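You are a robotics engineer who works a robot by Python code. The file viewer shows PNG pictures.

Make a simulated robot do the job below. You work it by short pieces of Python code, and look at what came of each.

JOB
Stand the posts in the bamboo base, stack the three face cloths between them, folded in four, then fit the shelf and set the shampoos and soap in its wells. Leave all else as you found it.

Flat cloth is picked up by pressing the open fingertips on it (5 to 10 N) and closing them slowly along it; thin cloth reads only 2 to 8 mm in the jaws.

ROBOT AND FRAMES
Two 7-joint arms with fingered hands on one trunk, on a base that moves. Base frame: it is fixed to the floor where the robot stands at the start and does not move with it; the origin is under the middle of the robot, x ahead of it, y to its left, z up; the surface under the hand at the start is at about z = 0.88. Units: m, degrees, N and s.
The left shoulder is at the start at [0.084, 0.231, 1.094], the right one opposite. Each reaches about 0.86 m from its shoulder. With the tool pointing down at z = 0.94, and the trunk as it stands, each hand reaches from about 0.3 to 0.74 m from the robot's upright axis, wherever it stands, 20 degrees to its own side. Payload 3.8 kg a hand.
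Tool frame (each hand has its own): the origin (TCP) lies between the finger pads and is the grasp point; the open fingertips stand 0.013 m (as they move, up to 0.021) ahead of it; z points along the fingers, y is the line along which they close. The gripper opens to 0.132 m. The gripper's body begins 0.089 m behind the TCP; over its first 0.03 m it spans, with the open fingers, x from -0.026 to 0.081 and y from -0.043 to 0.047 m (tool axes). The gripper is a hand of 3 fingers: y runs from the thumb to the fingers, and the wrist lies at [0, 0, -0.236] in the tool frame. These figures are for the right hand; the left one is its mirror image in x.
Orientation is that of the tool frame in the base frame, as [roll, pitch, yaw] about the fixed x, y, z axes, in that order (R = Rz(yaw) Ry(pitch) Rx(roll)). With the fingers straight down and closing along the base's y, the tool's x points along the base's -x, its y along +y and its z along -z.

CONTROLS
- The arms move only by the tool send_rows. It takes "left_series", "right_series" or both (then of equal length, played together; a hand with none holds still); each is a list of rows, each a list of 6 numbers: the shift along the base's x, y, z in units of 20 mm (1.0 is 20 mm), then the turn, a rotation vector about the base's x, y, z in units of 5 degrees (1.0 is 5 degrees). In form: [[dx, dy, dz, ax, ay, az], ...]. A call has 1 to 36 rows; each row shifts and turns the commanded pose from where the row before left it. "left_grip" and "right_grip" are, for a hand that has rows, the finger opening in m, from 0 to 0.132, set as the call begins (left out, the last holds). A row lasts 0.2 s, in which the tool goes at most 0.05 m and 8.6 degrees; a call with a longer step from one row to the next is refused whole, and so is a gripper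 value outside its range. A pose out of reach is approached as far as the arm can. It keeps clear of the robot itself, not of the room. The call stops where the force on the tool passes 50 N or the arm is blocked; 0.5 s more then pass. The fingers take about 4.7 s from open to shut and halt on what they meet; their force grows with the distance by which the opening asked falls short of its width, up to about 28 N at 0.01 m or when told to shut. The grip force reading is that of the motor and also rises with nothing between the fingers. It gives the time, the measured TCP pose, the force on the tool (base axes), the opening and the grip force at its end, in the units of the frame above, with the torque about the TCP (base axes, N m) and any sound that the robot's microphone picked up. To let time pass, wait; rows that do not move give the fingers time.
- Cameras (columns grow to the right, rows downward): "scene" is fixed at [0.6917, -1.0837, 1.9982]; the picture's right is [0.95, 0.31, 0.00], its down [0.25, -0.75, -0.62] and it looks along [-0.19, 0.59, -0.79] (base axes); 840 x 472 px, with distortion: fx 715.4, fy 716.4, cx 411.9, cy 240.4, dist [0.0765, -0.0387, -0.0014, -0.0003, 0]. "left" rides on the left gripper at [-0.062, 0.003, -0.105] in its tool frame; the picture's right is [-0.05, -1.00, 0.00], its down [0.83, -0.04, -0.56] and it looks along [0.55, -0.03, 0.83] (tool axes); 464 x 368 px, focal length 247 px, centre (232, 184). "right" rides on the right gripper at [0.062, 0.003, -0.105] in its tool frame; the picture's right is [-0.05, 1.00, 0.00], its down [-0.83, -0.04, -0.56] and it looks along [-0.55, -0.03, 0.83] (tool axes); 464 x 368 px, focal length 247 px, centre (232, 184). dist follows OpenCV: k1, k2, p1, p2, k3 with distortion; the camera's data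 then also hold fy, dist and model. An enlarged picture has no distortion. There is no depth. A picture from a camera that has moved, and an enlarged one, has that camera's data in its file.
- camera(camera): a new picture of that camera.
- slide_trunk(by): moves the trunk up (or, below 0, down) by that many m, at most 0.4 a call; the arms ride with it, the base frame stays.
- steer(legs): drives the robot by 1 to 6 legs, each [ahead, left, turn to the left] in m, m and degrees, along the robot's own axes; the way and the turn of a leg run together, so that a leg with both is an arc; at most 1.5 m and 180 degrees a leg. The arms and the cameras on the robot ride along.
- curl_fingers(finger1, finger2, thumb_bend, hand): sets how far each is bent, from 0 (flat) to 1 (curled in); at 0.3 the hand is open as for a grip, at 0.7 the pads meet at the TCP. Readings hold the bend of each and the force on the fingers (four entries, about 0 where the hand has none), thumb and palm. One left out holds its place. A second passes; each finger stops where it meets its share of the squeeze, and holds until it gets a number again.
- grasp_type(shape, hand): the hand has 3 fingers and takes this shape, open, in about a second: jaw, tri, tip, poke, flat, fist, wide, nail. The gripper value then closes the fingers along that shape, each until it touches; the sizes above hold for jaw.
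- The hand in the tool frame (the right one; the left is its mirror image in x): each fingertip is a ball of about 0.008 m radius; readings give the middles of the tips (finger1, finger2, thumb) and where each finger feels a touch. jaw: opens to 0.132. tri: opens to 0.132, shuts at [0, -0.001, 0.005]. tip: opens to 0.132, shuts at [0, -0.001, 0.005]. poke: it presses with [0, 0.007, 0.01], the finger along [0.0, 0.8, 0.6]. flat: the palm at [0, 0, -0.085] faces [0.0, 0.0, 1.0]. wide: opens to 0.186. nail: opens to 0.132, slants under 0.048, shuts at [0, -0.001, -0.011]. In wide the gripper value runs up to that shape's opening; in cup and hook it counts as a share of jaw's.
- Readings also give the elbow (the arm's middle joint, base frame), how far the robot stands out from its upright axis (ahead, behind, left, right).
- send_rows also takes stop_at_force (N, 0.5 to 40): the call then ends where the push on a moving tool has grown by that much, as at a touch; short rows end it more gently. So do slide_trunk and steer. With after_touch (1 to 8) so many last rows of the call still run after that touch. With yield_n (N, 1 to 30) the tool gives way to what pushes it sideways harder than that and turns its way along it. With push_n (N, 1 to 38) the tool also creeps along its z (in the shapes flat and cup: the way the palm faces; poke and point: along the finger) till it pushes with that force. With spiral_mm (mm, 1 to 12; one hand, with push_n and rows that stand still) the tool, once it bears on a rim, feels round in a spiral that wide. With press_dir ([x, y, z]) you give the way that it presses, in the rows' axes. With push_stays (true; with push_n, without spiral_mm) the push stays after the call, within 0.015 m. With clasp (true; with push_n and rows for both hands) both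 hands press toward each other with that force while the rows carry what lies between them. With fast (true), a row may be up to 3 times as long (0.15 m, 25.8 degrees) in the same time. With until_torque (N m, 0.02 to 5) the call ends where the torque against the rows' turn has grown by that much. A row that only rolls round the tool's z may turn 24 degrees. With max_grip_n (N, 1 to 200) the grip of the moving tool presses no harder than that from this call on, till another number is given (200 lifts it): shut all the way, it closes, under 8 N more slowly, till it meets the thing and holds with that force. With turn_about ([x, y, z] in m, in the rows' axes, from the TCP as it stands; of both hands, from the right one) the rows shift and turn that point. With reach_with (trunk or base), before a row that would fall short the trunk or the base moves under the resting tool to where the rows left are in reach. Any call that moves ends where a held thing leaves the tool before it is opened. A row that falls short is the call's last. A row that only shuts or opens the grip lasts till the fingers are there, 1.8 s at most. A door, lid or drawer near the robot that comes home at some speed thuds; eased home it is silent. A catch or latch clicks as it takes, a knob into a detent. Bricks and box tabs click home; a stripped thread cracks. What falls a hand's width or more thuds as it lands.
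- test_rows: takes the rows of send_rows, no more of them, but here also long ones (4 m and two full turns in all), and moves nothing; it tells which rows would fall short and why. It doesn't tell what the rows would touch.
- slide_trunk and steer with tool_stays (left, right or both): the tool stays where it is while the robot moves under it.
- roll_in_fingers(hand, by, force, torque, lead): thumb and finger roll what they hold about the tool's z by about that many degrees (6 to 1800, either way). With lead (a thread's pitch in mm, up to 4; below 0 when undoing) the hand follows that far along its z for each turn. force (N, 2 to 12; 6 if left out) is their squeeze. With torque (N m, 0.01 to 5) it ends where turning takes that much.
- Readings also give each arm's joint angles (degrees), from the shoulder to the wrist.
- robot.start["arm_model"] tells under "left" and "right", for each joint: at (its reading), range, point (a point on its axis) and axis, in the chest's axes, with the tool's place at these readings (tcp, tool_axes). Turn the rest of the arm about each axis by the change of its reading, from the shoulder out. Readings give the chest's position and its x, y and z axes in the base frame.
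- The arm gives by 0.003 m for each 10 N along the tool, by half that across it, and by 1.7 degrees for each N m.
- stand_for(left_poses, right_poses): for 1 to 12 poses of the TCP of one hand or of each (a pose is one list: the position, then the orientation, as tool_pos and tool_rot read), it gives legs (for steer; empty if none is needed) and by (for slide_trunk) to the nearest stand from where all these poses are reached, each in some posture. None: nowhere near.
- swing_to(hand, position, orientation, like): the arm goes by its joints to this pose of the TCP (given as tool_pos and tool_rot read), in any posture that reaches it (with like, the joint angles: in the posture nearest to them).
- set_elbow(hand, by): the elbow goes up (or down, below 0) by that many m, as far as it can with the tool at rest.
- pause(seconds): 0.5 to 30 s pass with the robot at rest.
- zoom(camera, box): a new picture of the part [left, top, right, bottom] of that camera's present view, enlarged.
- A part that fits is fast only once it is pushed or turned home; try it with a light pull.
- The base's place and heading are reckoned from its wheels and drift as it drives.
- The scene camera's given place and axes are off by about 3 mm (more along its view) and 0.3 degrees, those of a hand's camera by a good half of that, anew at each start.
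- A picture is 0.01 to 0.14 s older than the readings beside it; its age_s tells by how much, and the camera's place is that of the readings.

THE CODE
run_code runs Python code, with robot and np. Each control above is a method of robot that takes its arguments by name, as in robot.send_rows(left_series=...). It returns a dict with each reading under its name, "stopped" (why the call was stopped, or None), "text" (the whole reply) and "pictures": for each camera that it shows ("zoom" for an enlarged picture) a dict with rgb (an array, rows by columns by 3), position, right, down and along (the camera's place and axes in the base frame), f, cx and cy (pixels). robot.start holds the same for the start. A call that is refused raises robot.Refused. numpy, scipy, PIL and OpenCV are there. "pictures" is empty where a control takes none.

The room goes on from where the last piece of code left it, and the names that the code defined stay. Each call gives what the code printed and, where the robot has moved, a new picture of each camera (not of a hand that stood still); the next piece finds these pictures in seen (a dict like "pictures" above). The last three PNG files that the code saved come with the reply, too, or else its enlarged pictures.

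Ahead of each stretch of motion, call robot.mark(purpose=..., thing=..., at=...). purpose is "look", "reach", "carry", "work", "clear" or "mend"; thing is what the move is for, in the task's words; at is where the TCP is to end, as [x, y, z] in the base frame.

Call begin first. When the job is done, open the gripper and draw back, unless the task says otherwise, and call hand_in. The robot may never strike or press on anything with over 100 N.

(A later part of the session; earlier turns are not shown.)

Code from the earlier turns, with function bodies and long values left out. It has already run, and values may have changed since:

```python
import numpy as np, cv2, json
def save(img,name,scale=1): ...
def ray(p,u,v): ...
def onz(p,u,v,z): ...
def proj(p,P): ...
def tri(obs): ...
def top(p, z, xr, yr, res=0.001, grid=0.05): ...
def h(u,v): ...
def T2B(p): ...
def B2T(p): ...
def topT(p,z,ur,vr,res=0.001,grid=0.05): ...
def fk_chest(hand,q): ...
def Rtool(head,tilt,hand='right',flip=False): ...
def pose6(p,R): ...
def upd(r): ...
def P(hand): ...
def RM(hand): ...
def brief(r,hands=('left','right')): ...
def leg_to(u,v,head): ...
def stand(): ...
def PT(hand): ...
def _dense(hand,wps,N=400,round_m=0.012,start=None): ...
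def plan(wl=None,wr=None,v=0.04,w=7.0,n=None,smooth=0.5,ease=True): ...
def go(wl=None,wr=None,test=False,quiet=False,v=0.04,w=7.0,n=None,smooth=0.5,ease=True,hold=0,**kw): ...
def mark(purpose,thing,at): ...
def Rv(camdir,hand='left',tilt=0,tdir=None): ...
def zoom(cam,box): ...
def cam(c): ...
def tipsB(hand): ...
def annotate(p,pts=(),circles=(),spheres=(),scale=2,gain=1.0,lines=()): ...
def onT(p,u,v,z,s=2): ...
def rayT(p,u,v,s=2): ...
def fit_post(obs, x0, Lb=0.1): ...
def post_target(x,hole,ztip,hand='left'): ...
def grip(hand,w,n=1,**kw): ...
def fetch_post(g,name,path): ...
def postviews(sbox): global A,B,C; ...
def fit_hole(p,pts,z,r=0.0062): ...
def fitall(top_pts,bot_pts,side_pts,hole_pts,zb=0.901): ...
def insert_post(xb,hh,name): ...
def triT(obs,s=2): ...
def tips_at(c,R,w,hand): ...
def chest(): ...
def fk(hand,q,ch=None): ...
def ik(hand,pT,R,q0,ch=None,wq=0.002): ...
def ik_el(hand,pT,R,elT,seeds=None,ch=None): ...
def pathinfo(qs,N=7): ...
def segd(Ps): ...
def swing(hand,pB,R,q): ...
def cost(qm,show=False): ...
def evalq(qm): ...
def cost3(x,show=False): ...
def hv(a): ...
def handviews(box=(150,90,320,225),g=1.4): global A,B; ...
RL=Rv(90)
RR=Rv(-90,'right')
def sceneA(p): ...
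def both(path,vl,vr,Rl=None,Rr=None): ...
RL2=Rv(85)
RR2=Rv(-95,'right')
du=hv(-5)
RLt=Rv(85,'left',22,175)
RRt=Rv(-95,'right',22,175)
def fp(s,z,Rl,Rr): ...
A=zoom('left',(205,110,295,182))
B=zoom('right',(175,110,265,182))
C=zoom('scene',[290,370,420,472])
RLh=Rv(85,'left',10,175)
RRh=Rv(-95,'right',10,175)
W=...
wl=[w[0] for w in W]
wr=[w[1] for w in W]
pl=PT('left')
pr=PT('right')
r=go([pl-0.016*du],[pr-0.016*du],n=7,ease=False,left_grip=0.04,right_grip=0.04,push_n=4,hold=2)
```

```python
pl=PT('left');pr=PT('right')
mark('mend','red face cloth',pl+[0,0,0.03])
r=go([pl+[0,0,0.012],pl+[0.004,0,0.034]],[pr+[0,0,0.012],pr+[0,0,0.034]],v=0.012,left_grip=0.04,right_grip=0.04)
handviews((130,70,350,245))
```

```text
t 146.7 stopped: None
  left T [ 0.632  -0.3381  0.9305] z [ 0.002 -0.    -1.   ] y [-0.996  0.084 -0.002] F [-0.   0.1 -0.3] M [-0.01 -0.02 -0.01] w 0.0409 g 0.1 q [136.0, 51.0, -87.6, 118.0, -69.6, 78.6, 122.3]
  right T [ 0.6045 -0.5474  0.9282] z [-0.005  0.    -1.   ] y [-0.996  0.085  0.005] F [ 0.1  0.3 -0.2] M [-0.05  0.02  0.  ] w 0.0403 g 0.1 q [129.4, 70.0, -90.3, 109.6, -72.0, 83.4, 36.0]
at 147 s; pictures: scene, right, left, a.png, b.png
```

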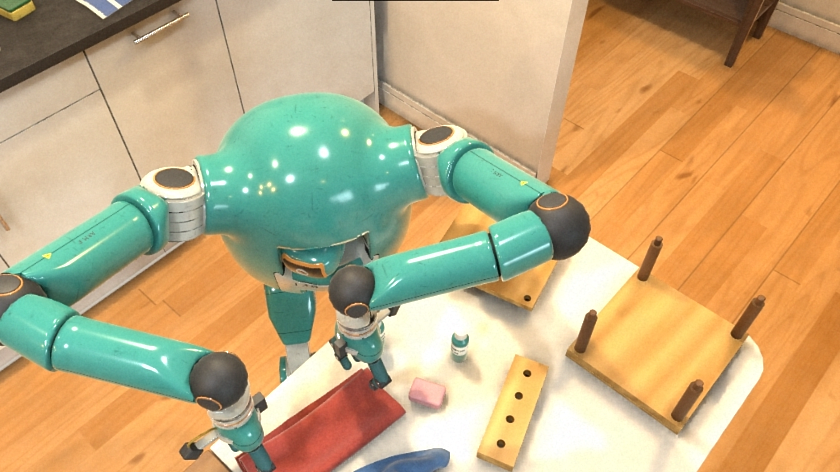

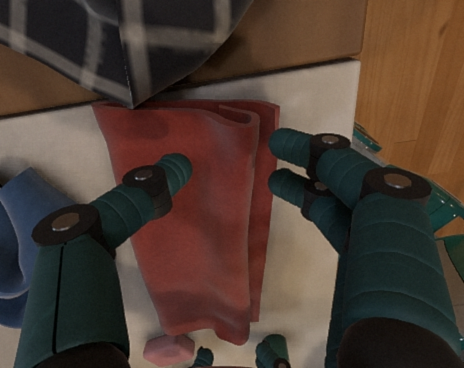

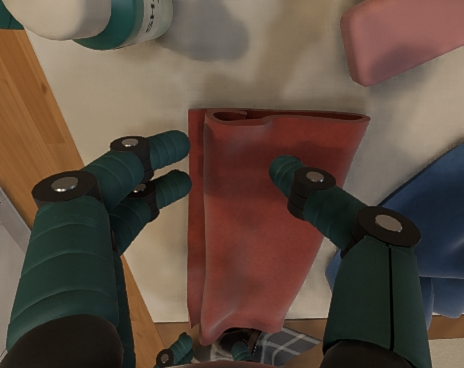

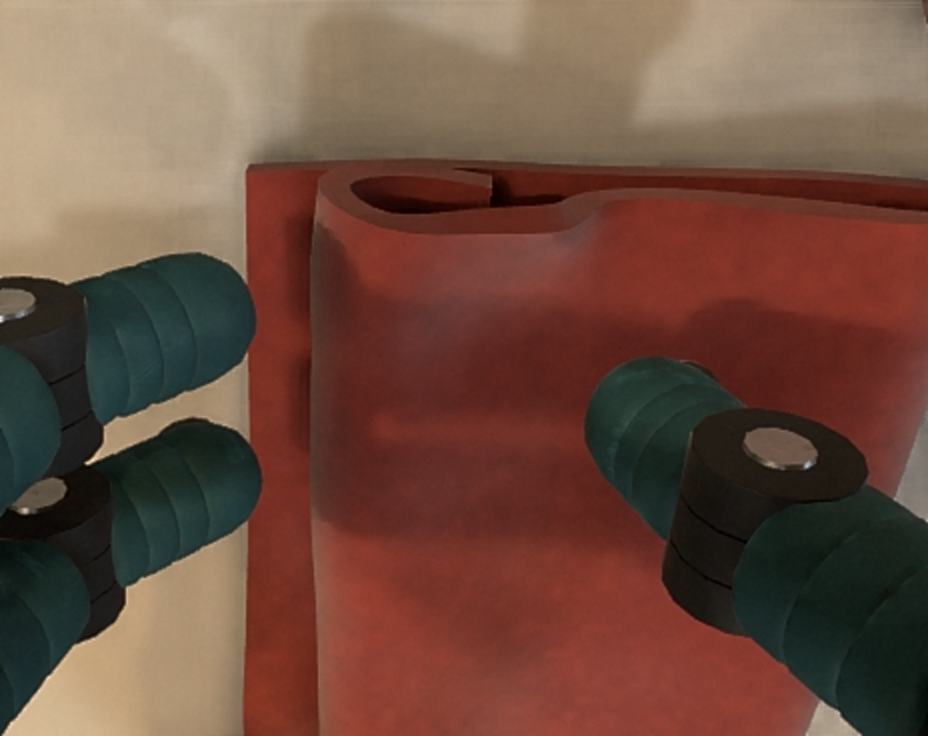

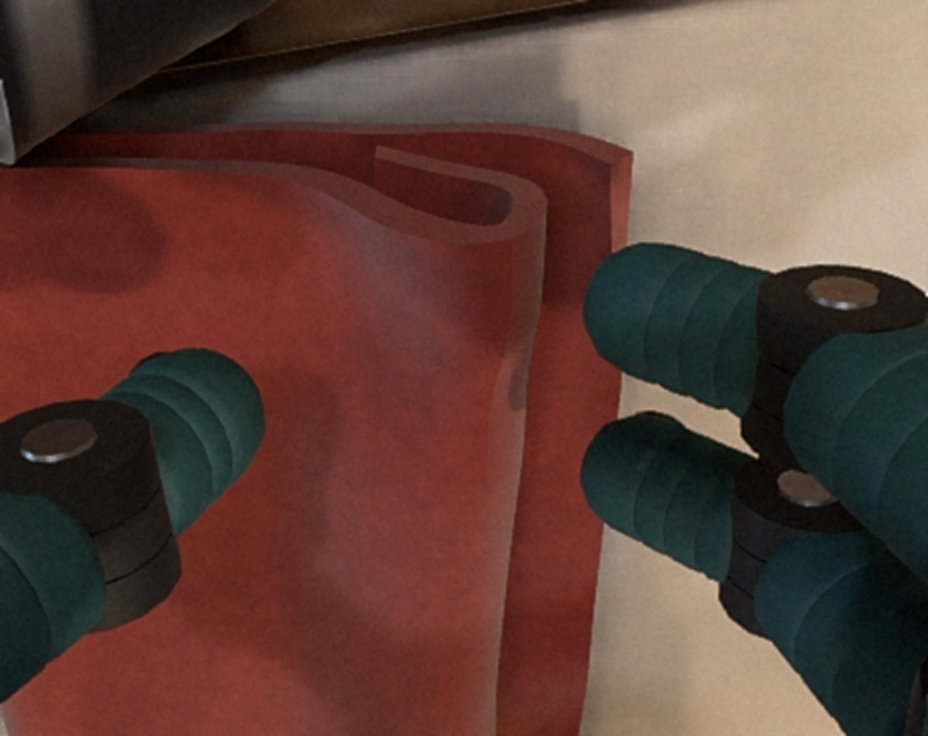

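```python
Lp=cam('left');Rp=cam('right')
nl=onT(Lp,205,150,0.892,1);nr=onT(Rp,256,150,0.892,1);print(nl,nr,onT(Lp,190,110,0.883,1),onT(Rp,279,106,0.883,1),onT(Lp,300,116,0.888,1),onT(Rp,180,108,0.888,1))
pl=np.array([nl[0]+0.018,-0.341,0.899]);pr=np.array([nr[0]+0.018,-0.5445,0.899])
mark('mend','red face cloth',pl)
r=go([pl+[0,0,0.012],pl],[pr+[0,0,0.012],pr],v=0.01)
r=upd(robot.send_rows(left_series=[[0]*6],right_series=[[0]*6],left_grip=0.0,right_grip=0.0));brief(r);print(r['left_fingertips'],r['right_fingertips'])
handviews((130,70,350,245))
```

```text
[ 0.6146 -0.3466  0.892 ] [ 0.5903 -0.5387  0.892 ] [ 0.6067 -0.3235  0.883 ] [ 0.5737 -0.5616  0.883 ] [ 0.6737 -0.3277  0.888 ] [ 0.6321 -0.5701  0.888 ]
t 148.1 stopped: None
  left T [ 0.6329 -0.3406  0.8995] z [ 0.002 -0.002 -1.   ] y [-0.996  0.084 -0.002] F [-0.1  0.2  0.7] M [-0.02 -0.05  0.  ] w 0.0409 g 0.1 q [133.1, 49.6, -89.7, 118.6, -73.8, 76.0, 123.6]
  right T [ 0.6086 -0.5449  0.8988] z [-0.005  0.    -1.   ] y [-0.996  0.085  0.005] F [0.  0.4 0.6] M [-0.05 -0.02  0.  ] w 0.0412 g 0.1 q [126.4, 68.5, -91.2, 110.1, -75.0, 80.4, 37.2]
t 151.2 stopped: None
  left T [ 0.6328 -0.3404  0.8999] z [ 0.002 -0.002 -1.   ] y [-0.996  0.084 -0.002] F [ 0.2 -0.6  2.3] M [-0.02 -0.03 -0.01] w 0.0003 g 28.0 q [133.1, 49.6, -89.6, 118.6, -73.8, 76.1, 123.6]
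  right T [ 0.6084 -0.5447  0.9004] z [-0.003  0.    -1.   ] y [-0.996  0.087  0.003] F [-0.3  0.9  3.2] M [-0.06 -0.03 -0.01] w 0.0006 g 27.9 q [126.5, 68.6, -91.1, 110.1, -74.9, 80.5, 37.2]
[[-0.0117, 0.0082, 0.0056], [0.0119, 0.0091, 0.0052], [0.0002, -0.0108, 0.0049]] [[0.0123, 0.0057, 0.0049], [-0.0119, 0.0041, 0.0054], [0.0005, -0.0132, 0.0041]]
at 151 s; pictures: scene, right, left, a.png, b.png
```

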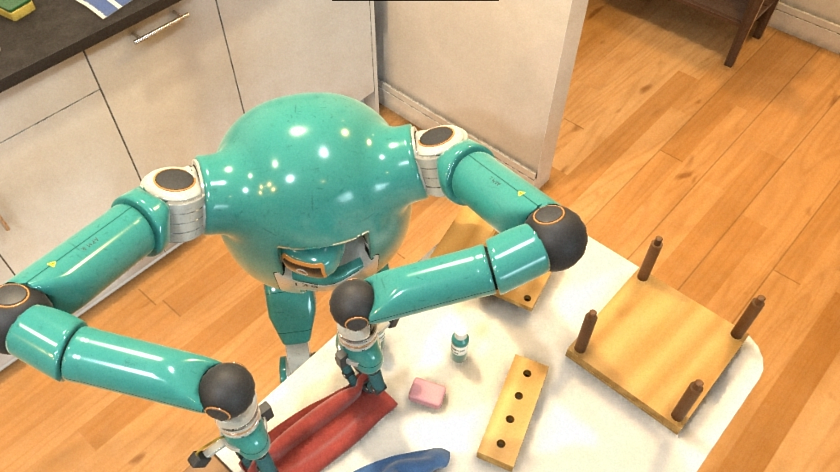

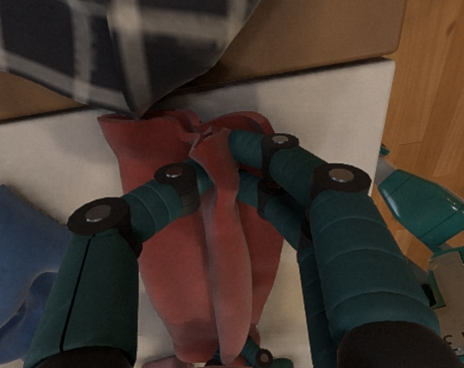

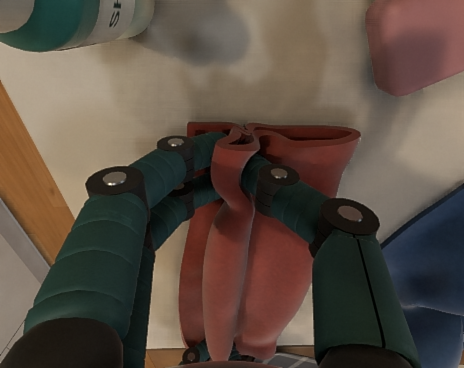

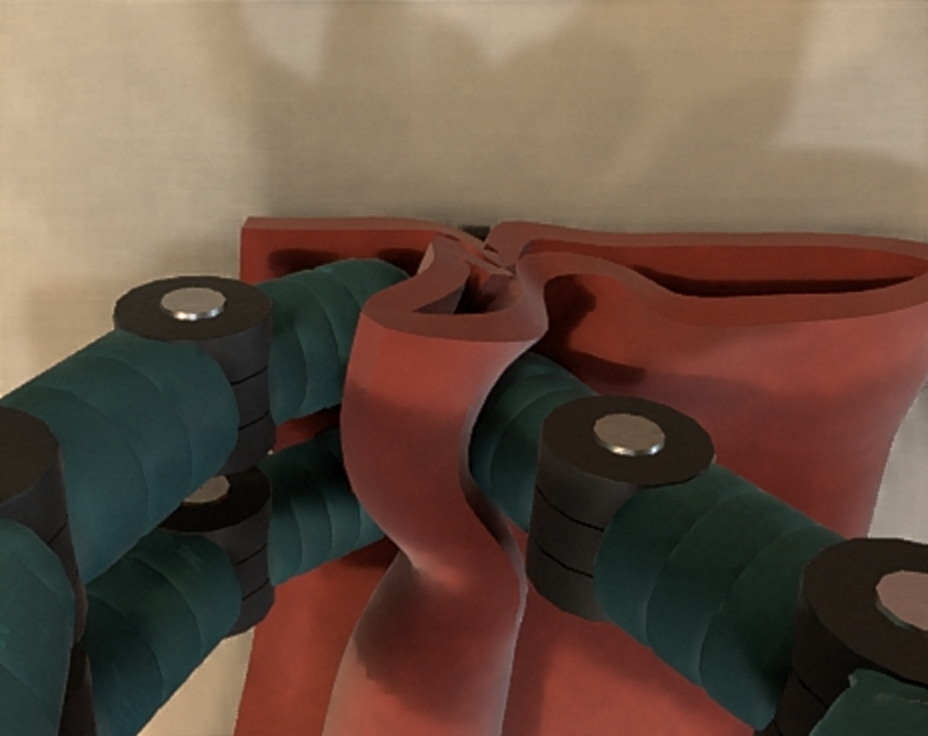

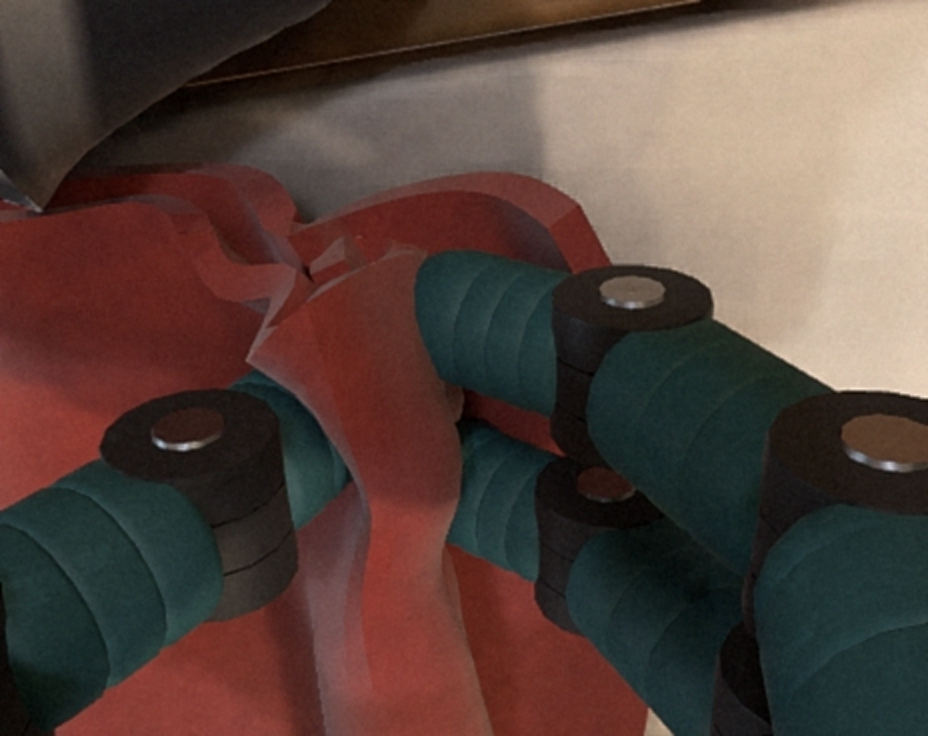

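```python
pl=PT('left');pr=PT('right')
mark('mend','red face cloth',[0.68,-0.342,1.09])
r=go([pl+[0.005,0,0.025],pl+[0.03,0,0.07]],[pr+[0.005,0,0.025],pr+[0.035,0,0.07]],v=0.015)
handviews((110,50,370,256))
```

```text
t 153.3 stopped: None
  left T [ 0.6633 -0.3408  0.9694] z [ 0.002 -0.    -1.   ] y [-0.996  0.084 -0.002] F [-0.2 -0.3 -0.2] M [-0.04 -0.03 -0.01] w 0.0003 g 28.4 q [138.0, 54.1, -86.3, 112.3, -65.6, 83.3, 114.7]
  right T [ 0.6436 -0.5448  0.969 ] z [-0.005  0.    -1.   ] y [-0.996  0.085  0.005] F [-0.1  1.  -0.6] M [-0.08 -0.01  0.  ] w 0.0006 g 28.2 q [132.4, 63.7, -88.4, 98.6, -68.8, 88.4, 32.6]
at 153 s; pictures: scene, right, left, a.png, b.png
```

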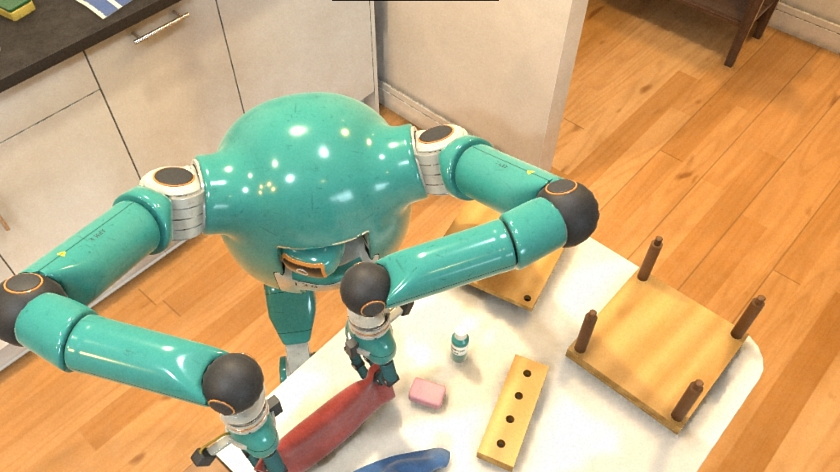

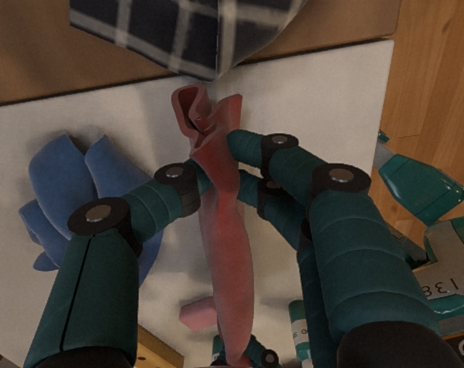

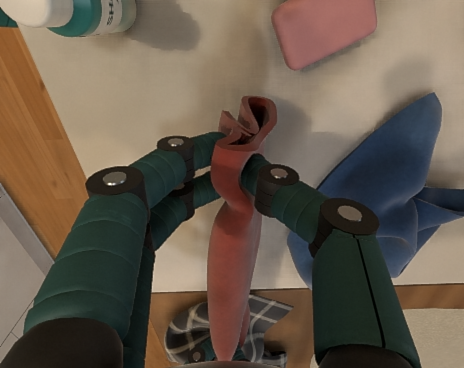

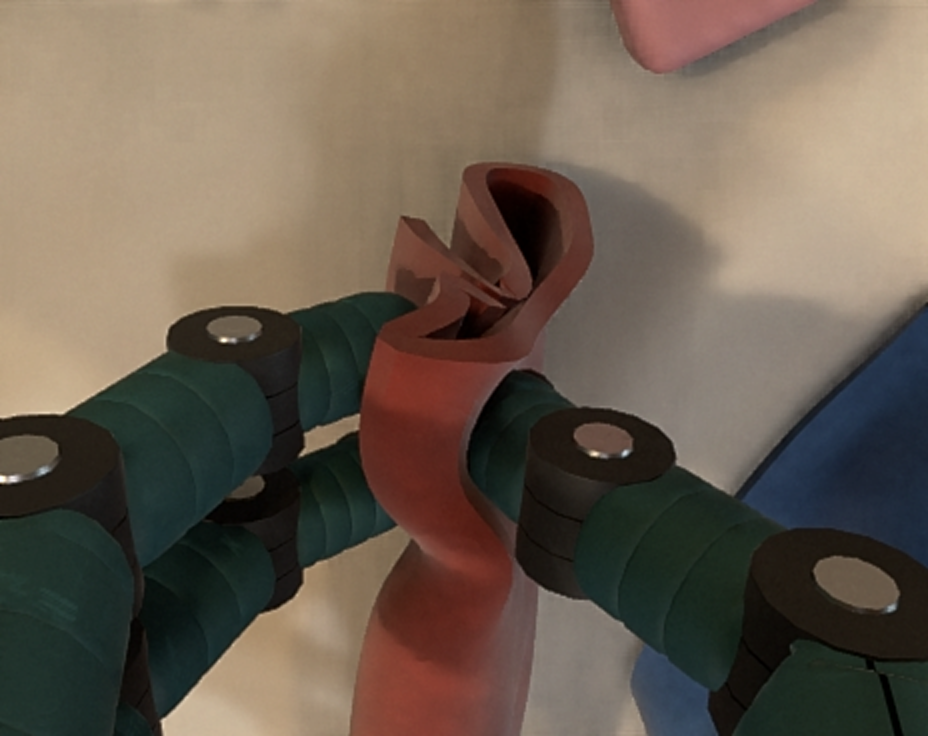

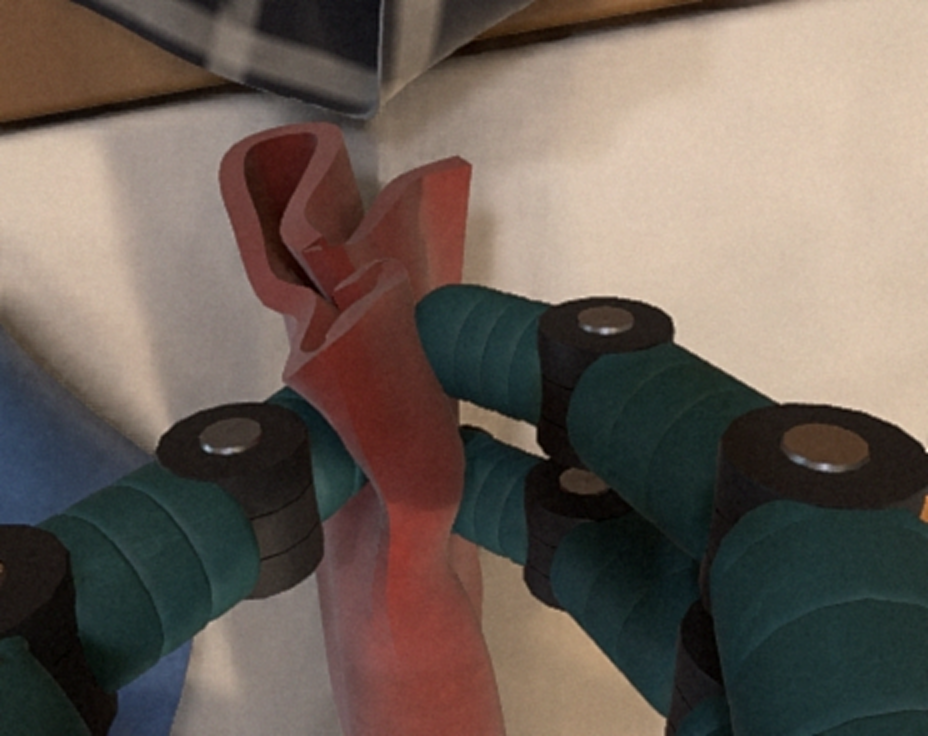

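```python
path=[(0.655,0.955),(0.612,0.94),(0.598,0.931),(0.608,0.915),(0.626,0.904)]
wl=[[u,-0.340,z] for u,z in path];wr=[[u-0.02,-0.544,z] for u,z in path]
mark('mend','red face cloth',wl[-1])
r=go(wl,wr,v=0.013,smooth=0.25)
r=upd(robot.send_rows(left_series=[[0]*6],right_series=[[0]*6],left_grip=0.03,right_grip=0.03))
pl=PT('left');pr=PT('right')
r=go([pl+[0,0,0.035]],[pr+[0,0,0.035]],v=0.015)
handviews((110,50,370,256))
```

```text
t 156.3 stopped: None
  left T [ 0.6248 -0.3406  0.9039] z [-0.    -0.002 -1.   ] y [-0.996  0.084 -0.   ] F [-1.2 -0.3  3.1] M [-0.02 -0.02  0.  ] w 0.0003 g 27.2 q [133.9, 49.1, -89.4, 119.1, -73.0, 75.9, 124.7]
  right T [ 0.6057 -0.5436  0.9051] z [-0.005  0.    -1.   ] y [-0.996  0.085  0.005] F [-1.4  0.8  3.9] M [-0.04 -0.05 -0.01] w 0.0006 g 28.0 q [127.5, 69.0, -91.6, 110.5, -74.1, 80.7, 37.2]
t 160.3 stopped: stopped in row 5 (left hand): the held thing left the tool; the commanded pose is now the measured one
  left T [ 0.6253 -0.3404  0.9385] z [ 0.002 -0.002 -1.   ] y [-0.996  0.084 -0.002] F [-0.1 -0.  -0.2] M [ 0.01 -0.03 -0.01] w 0.0275 g 0.0 q [136.6, 50.3, -86.5, 117.7, -68.6, 79.4, 123.1]
  right T [ 0.606 -0.544  0.939] z [-0.005  0.    -1.   ] y [-0.996  0.085  0.005] F [-0.1  0.5 -0.2] M [-0.08 -0.01  0.  ] w 0.022 g 0.4 q [130.2, 69.6, -89.4, 109.1, -71.0, 84.6, 36.3]
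at 160 s; pictures: scene, right, left, a.png, b.png
```

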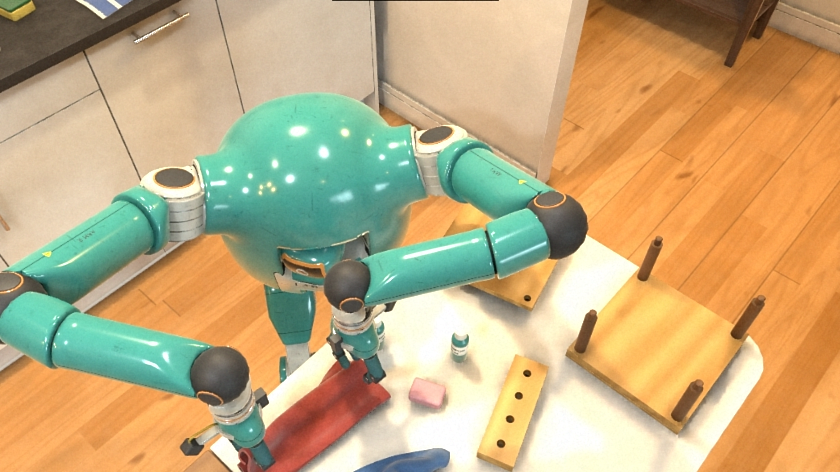

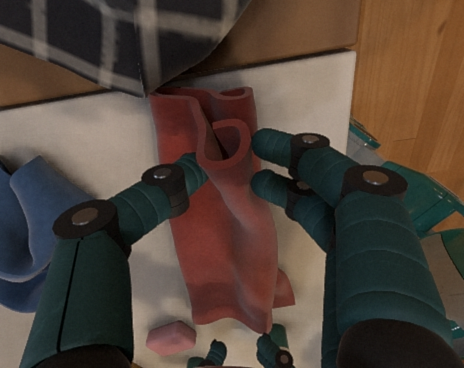

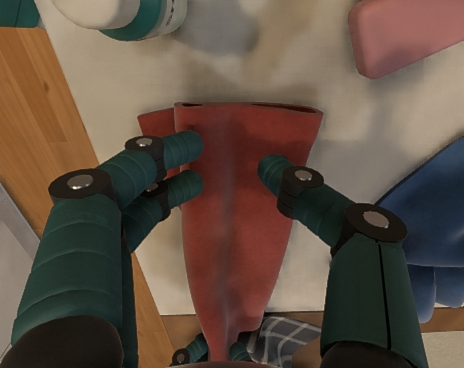

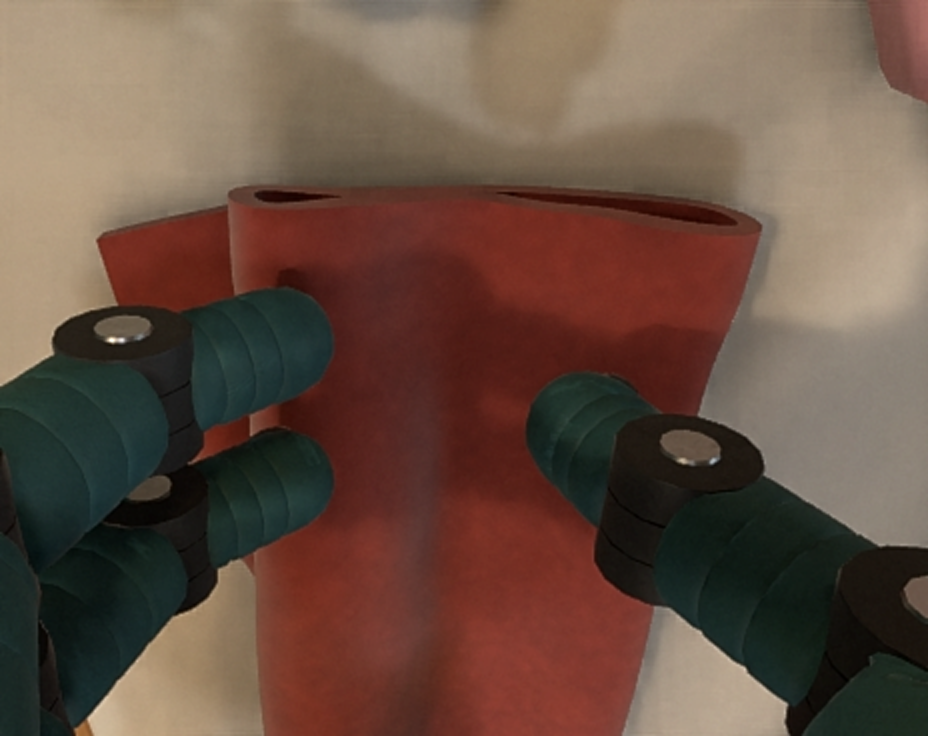

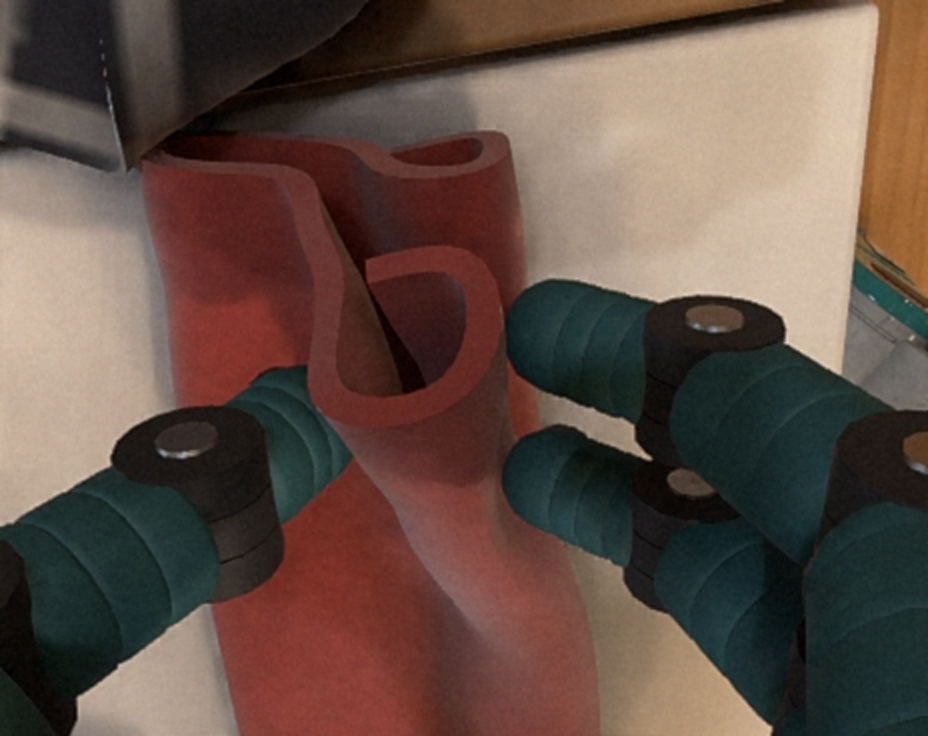

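```python
Lp=cam('left')
nl=onT(Lp,178,150,0.892,1);print(nl,onT(Lp,175,104,0.89,1),onT(Lp,240,103,0.888,1),onT(Lp,322,112,0.888,1),onT(Lp,137,117,0.883,1))
pl=np.array([nl[0]+0.017,onT(Lp,200,103,0.889,1)[1]-0.021,0.8995]);print(pl)
mark('mend','red face cloth',pl)
pr=PT('right')
r=go([pl+[0,0,0.016],pl],[pr,pr],v=0.012,left_grip=0.04,right_grip=0.0)
handviews((130,70,350,245))
```

```text
[ 0.5887 -0.3519  0.892 ] [ 0.5911 -0.3218  0.89  ] [ 0.631  -0.3231  0.888 ] [ 0.6827 -0.3303  0.888 ] [ 0.563  -0.3314  0.883 ]
[ 0.6057 -0.343   0.8995]
t 161.8 stopped: None
  left T [ 0.6056 -0.3433  0.8994] z [ 0.002 -0.    -1.   ] y [-0.996  0.084 -0.002] F [-0.1  0.4  0.9] M [ 0.   -0.05  0.01] w 0.0389 g 0.1 q [134.0, 46.4, -88.8, 120.1, -73.6, 75.5, 128.4]
  right T [ 0.606  -0.5439  0.9388] z [-0.005  0.    -1.   ] y [-0.996  0.085  0.005] F [-0.1  0.5 -0.3] M [-0.07 -0.02  0.01] w 0.0119 g 28.1 q [130.2, 69.6, -89.4, 109.1, -71.1, 84.6, 36.3]
at 162 s; pictures: scene, right, left, a.png, b.png
```

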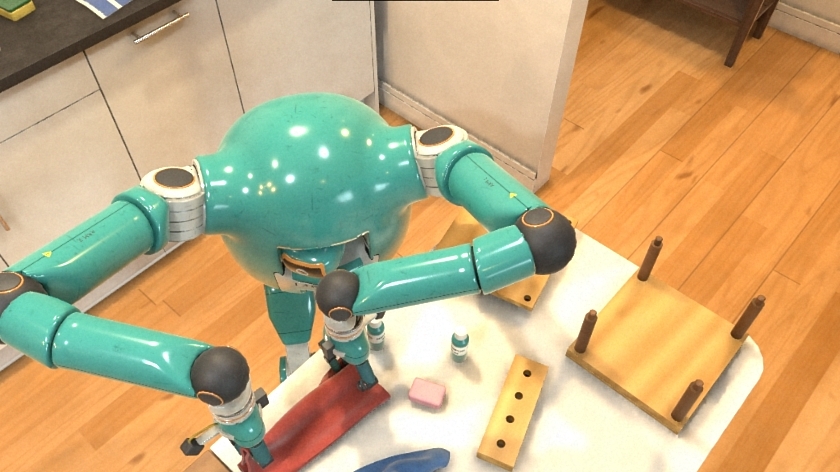

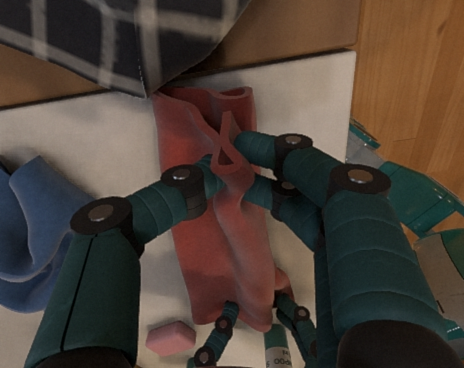

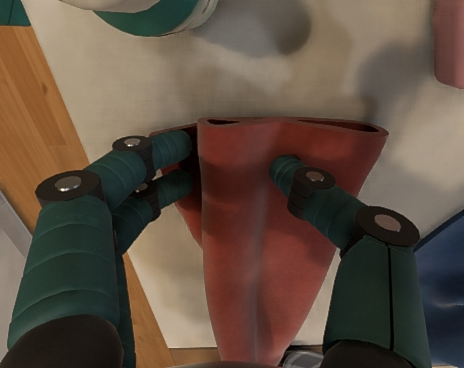

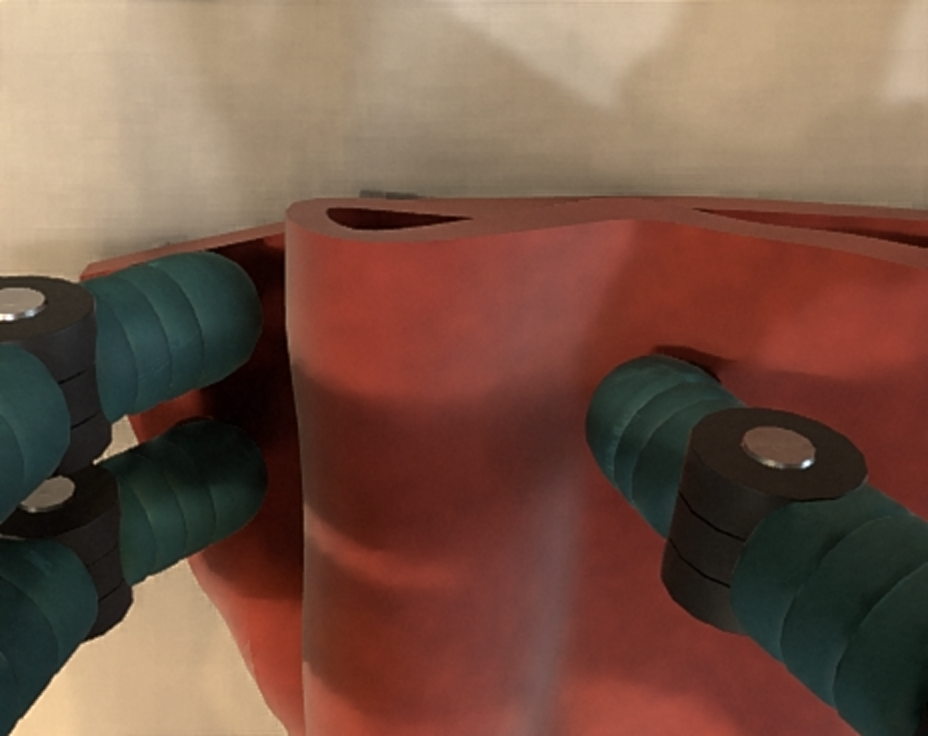

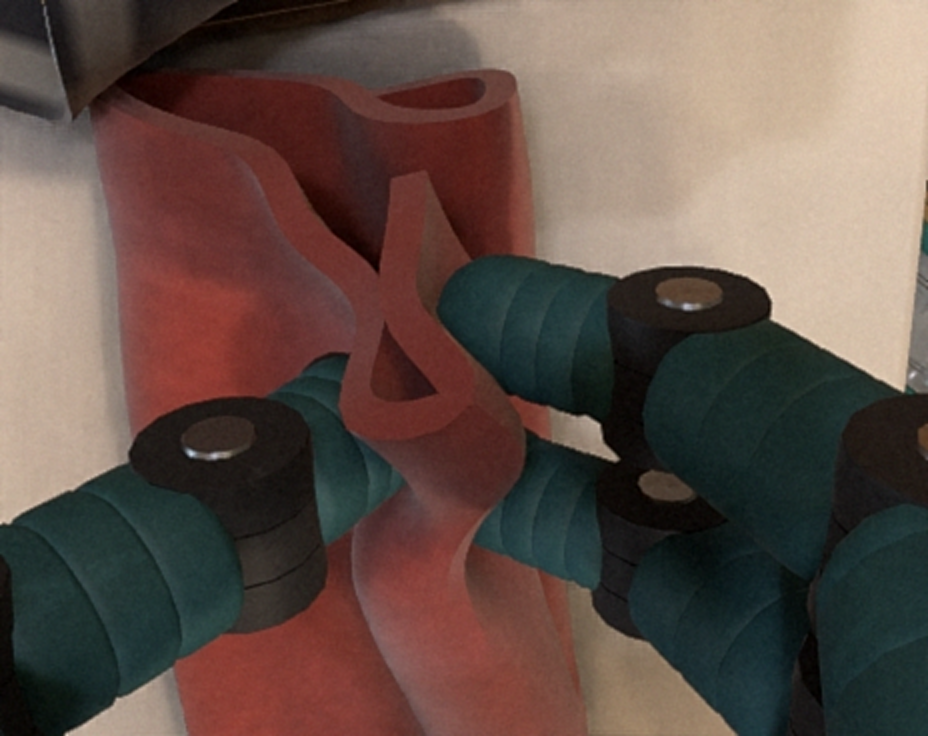

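```python
pl=PT('left')
r=go([pl+0.021*du+[0,0,0.002]],n=7,ease=False,left_grip=0.0,hold=3)
print(r['left_fingertips'],r['right_width'])
pl=PT('left')
r=go([pl+[0,0,0.035]],v=0.012)
handviews((110,50,370,256))
```

```text
t 164.2 stopped: None
  left T [ 0.6266 -0.3453  0.9013] z [ 0.002 -0.    -1.   ] y [-0.996  0.084 -0.002] F [-0.2  0.   0.9] M [-0.01 -0.    0.  ] w 0.0 g 27.8 q [133.2, 48.3, -88.9, 118.1, -73.6, 76.5, 124.5]
[[-0.0123, 0.0075, 0.0062], [0.012, 0.0081, 0.0064], [0.0003, -0.0081, 0.0036]] 0.0119
t 165.5 stopped: None
  left T [ 0.6269 -0.3445  0.9363] z [ 0. -0. -1.] y [-0.996  0.084 -0.   ] F [ 0.   0.  -0.5] M [-0.02 -0.01  0.  ] w 0.0 g 28.0 q [135.8, 49.7, -86.1, 116.8, -69.2, 79.8, 122.9]
at 166 s; pictures: scene, left, a.png, b.png
```

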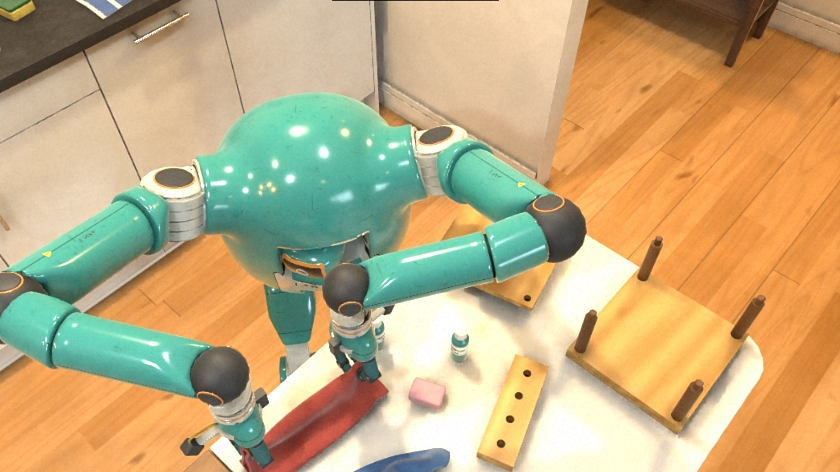

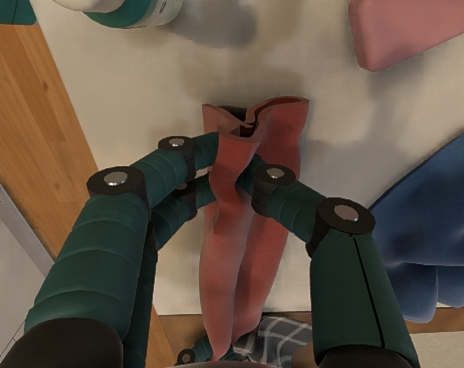

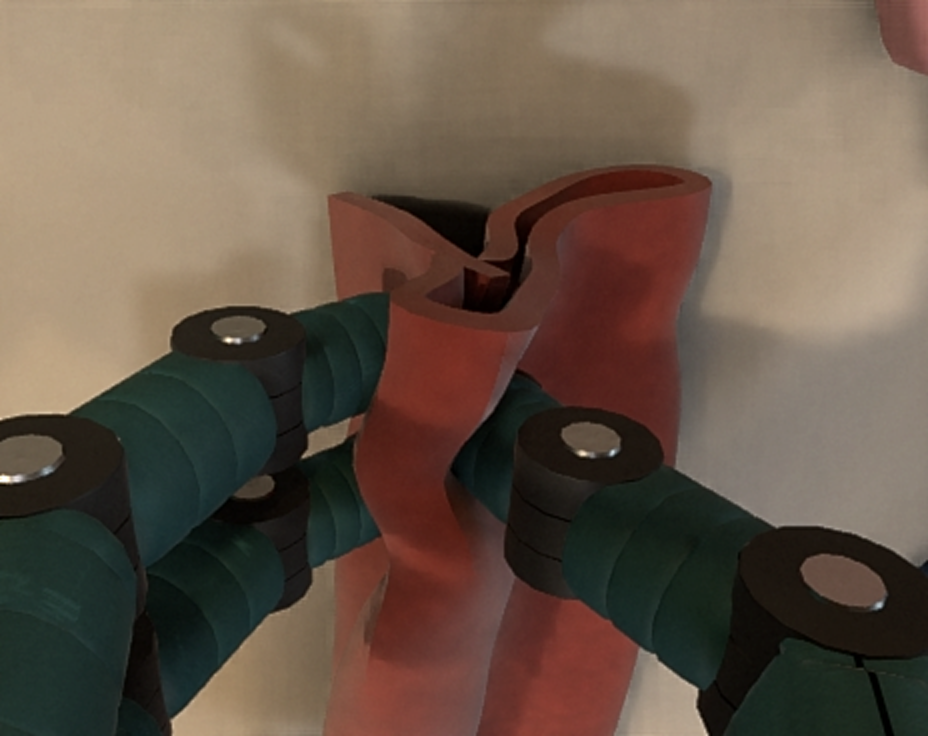

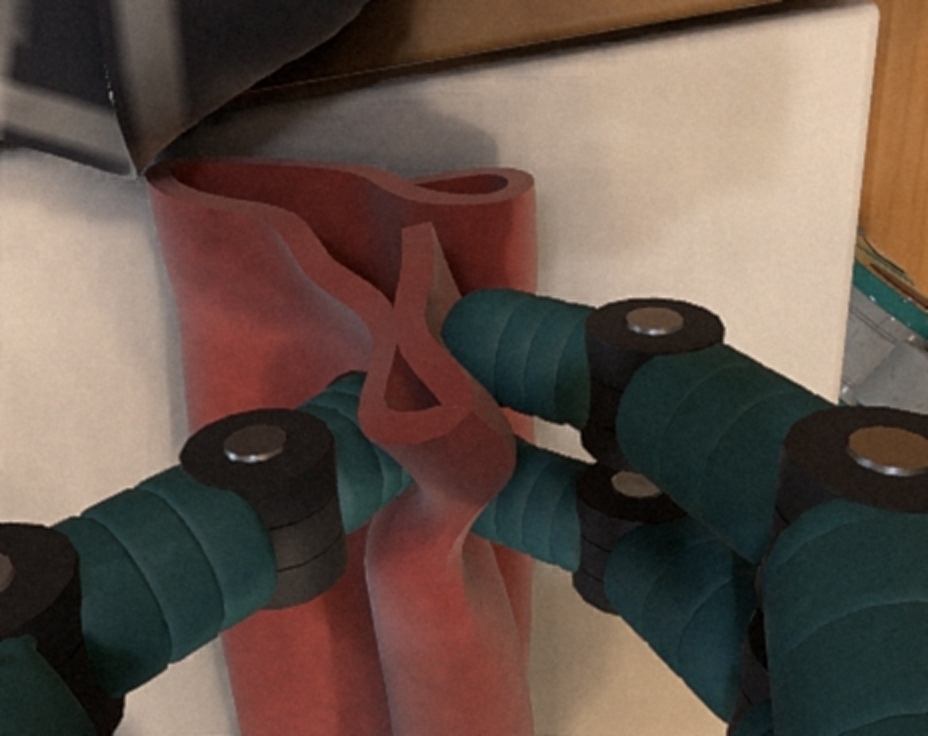

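```python
pl=PT('left');pr=PT('right')
r=go([pl+[0.015,0,0.035]],[pr+[0.015,0,0.033]],v=0.015,quiet=True)
r=grip('left',0.012);brief(r,['left']);print(r['left_fingertips'])
handviews((110,50,370,256))
```

```text
t 168.4 stopped: None
  left T [ 0.6413 -0.3449  0.9713] z [ 0.002 -0.    -1.   ] y [-0.996  0.084 -0.002] F [ 0.1  0.1 -0.1] M [-0.03 -0.    0.  ] w 0.0133 g 6.3 q [138.7, 51.9, -84.9, 113.4, -65.0, 83.3, 118.5]
[[-0.0127, 0.0136, 0.0059], [0.0123, 0.0137, 0.0055], [0.0003, -0.014, 0.0024]]
at 169 s; pictures: scene, right, left, a.png, b.png
```

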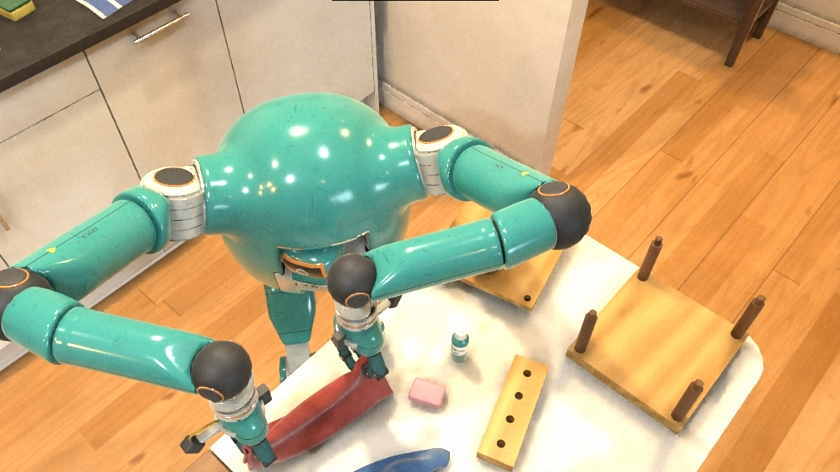

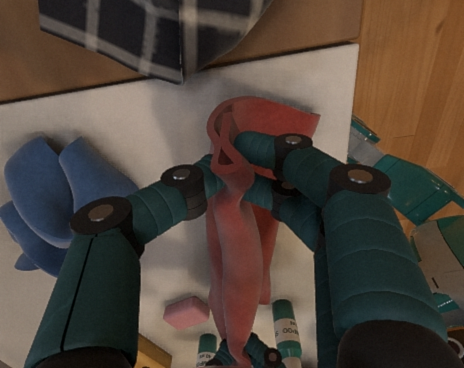

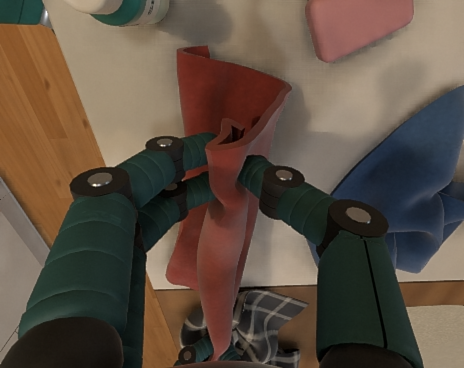

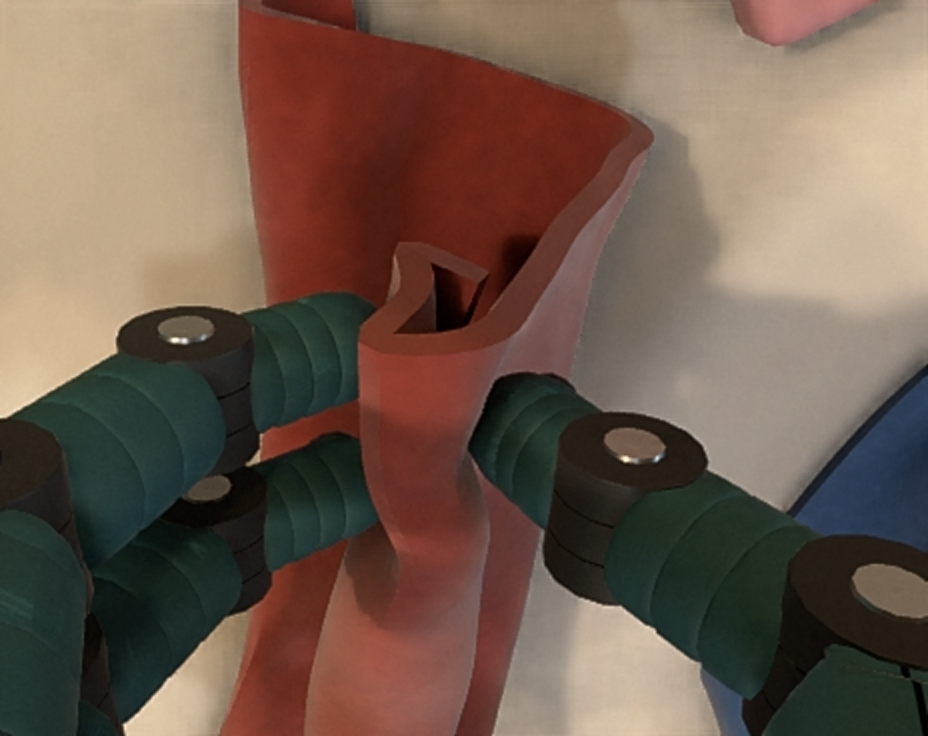

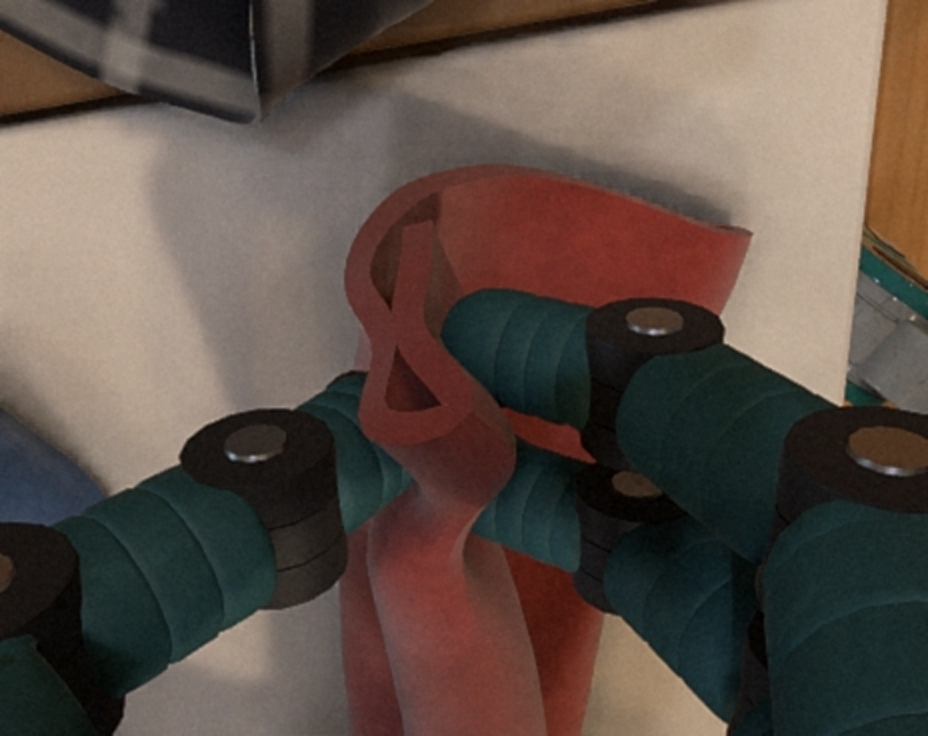

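```python
r=grip('left',0.0);brief(r,['left'])
wl=[([0.66,-0.342,1.03],RL),([0.69,-0.339,1.092],RL)]
wr=[([0.65,-0.544,1.04],RR),([0.69,-0.544,1.112],RR)]
mark('work','red face cloth',wl[-1][0])
r=go(wl,wr,v=0.022)
import time;time.sleep(1.5)
handviews((110,30,370,236))
```

```text
t 169.5 stopped: None
  left T [ 0.6414 -0.3449  0.9713] z [ 0.002 -0.    -1.   ] y [-0.996  0.084 -0.002] F [ 0.1  0.1 -0.1] M [-0.04 -0.01  0.  ] w 0.0081 g 27.6 q [138.7, 51.9, -84.9, 113.4, -65.0, 83.2, 118.4]
t 172.0 stopped: None
  left T [ 0.6897 -0.3391  1.0922] z [-0.003 -0.002 -1.   ] y [-1.    -0.002  0.003] F [-0.1 -0.7 -0.2] M [-0.04 -0.03 -0.01] w 0.0078 g 27.8 q [146.0, 55.6, -80.0, 97.1, -56.5, 98.8, 110.2]
  right T [ 0.6899 -0.5435  1.1122] z [-0. -0. -1.] y [-1. -0.  0.] F [-0.4  1.3 -0.8] M [-0.04 -0.05  0.01] w 0.011 g 28.0 q [143.5, 52.1, -83.8, 70.0, -63.8, 106.2, 17.8]
at 174 s; pictures: scene, right, left, a.png, b.png
```

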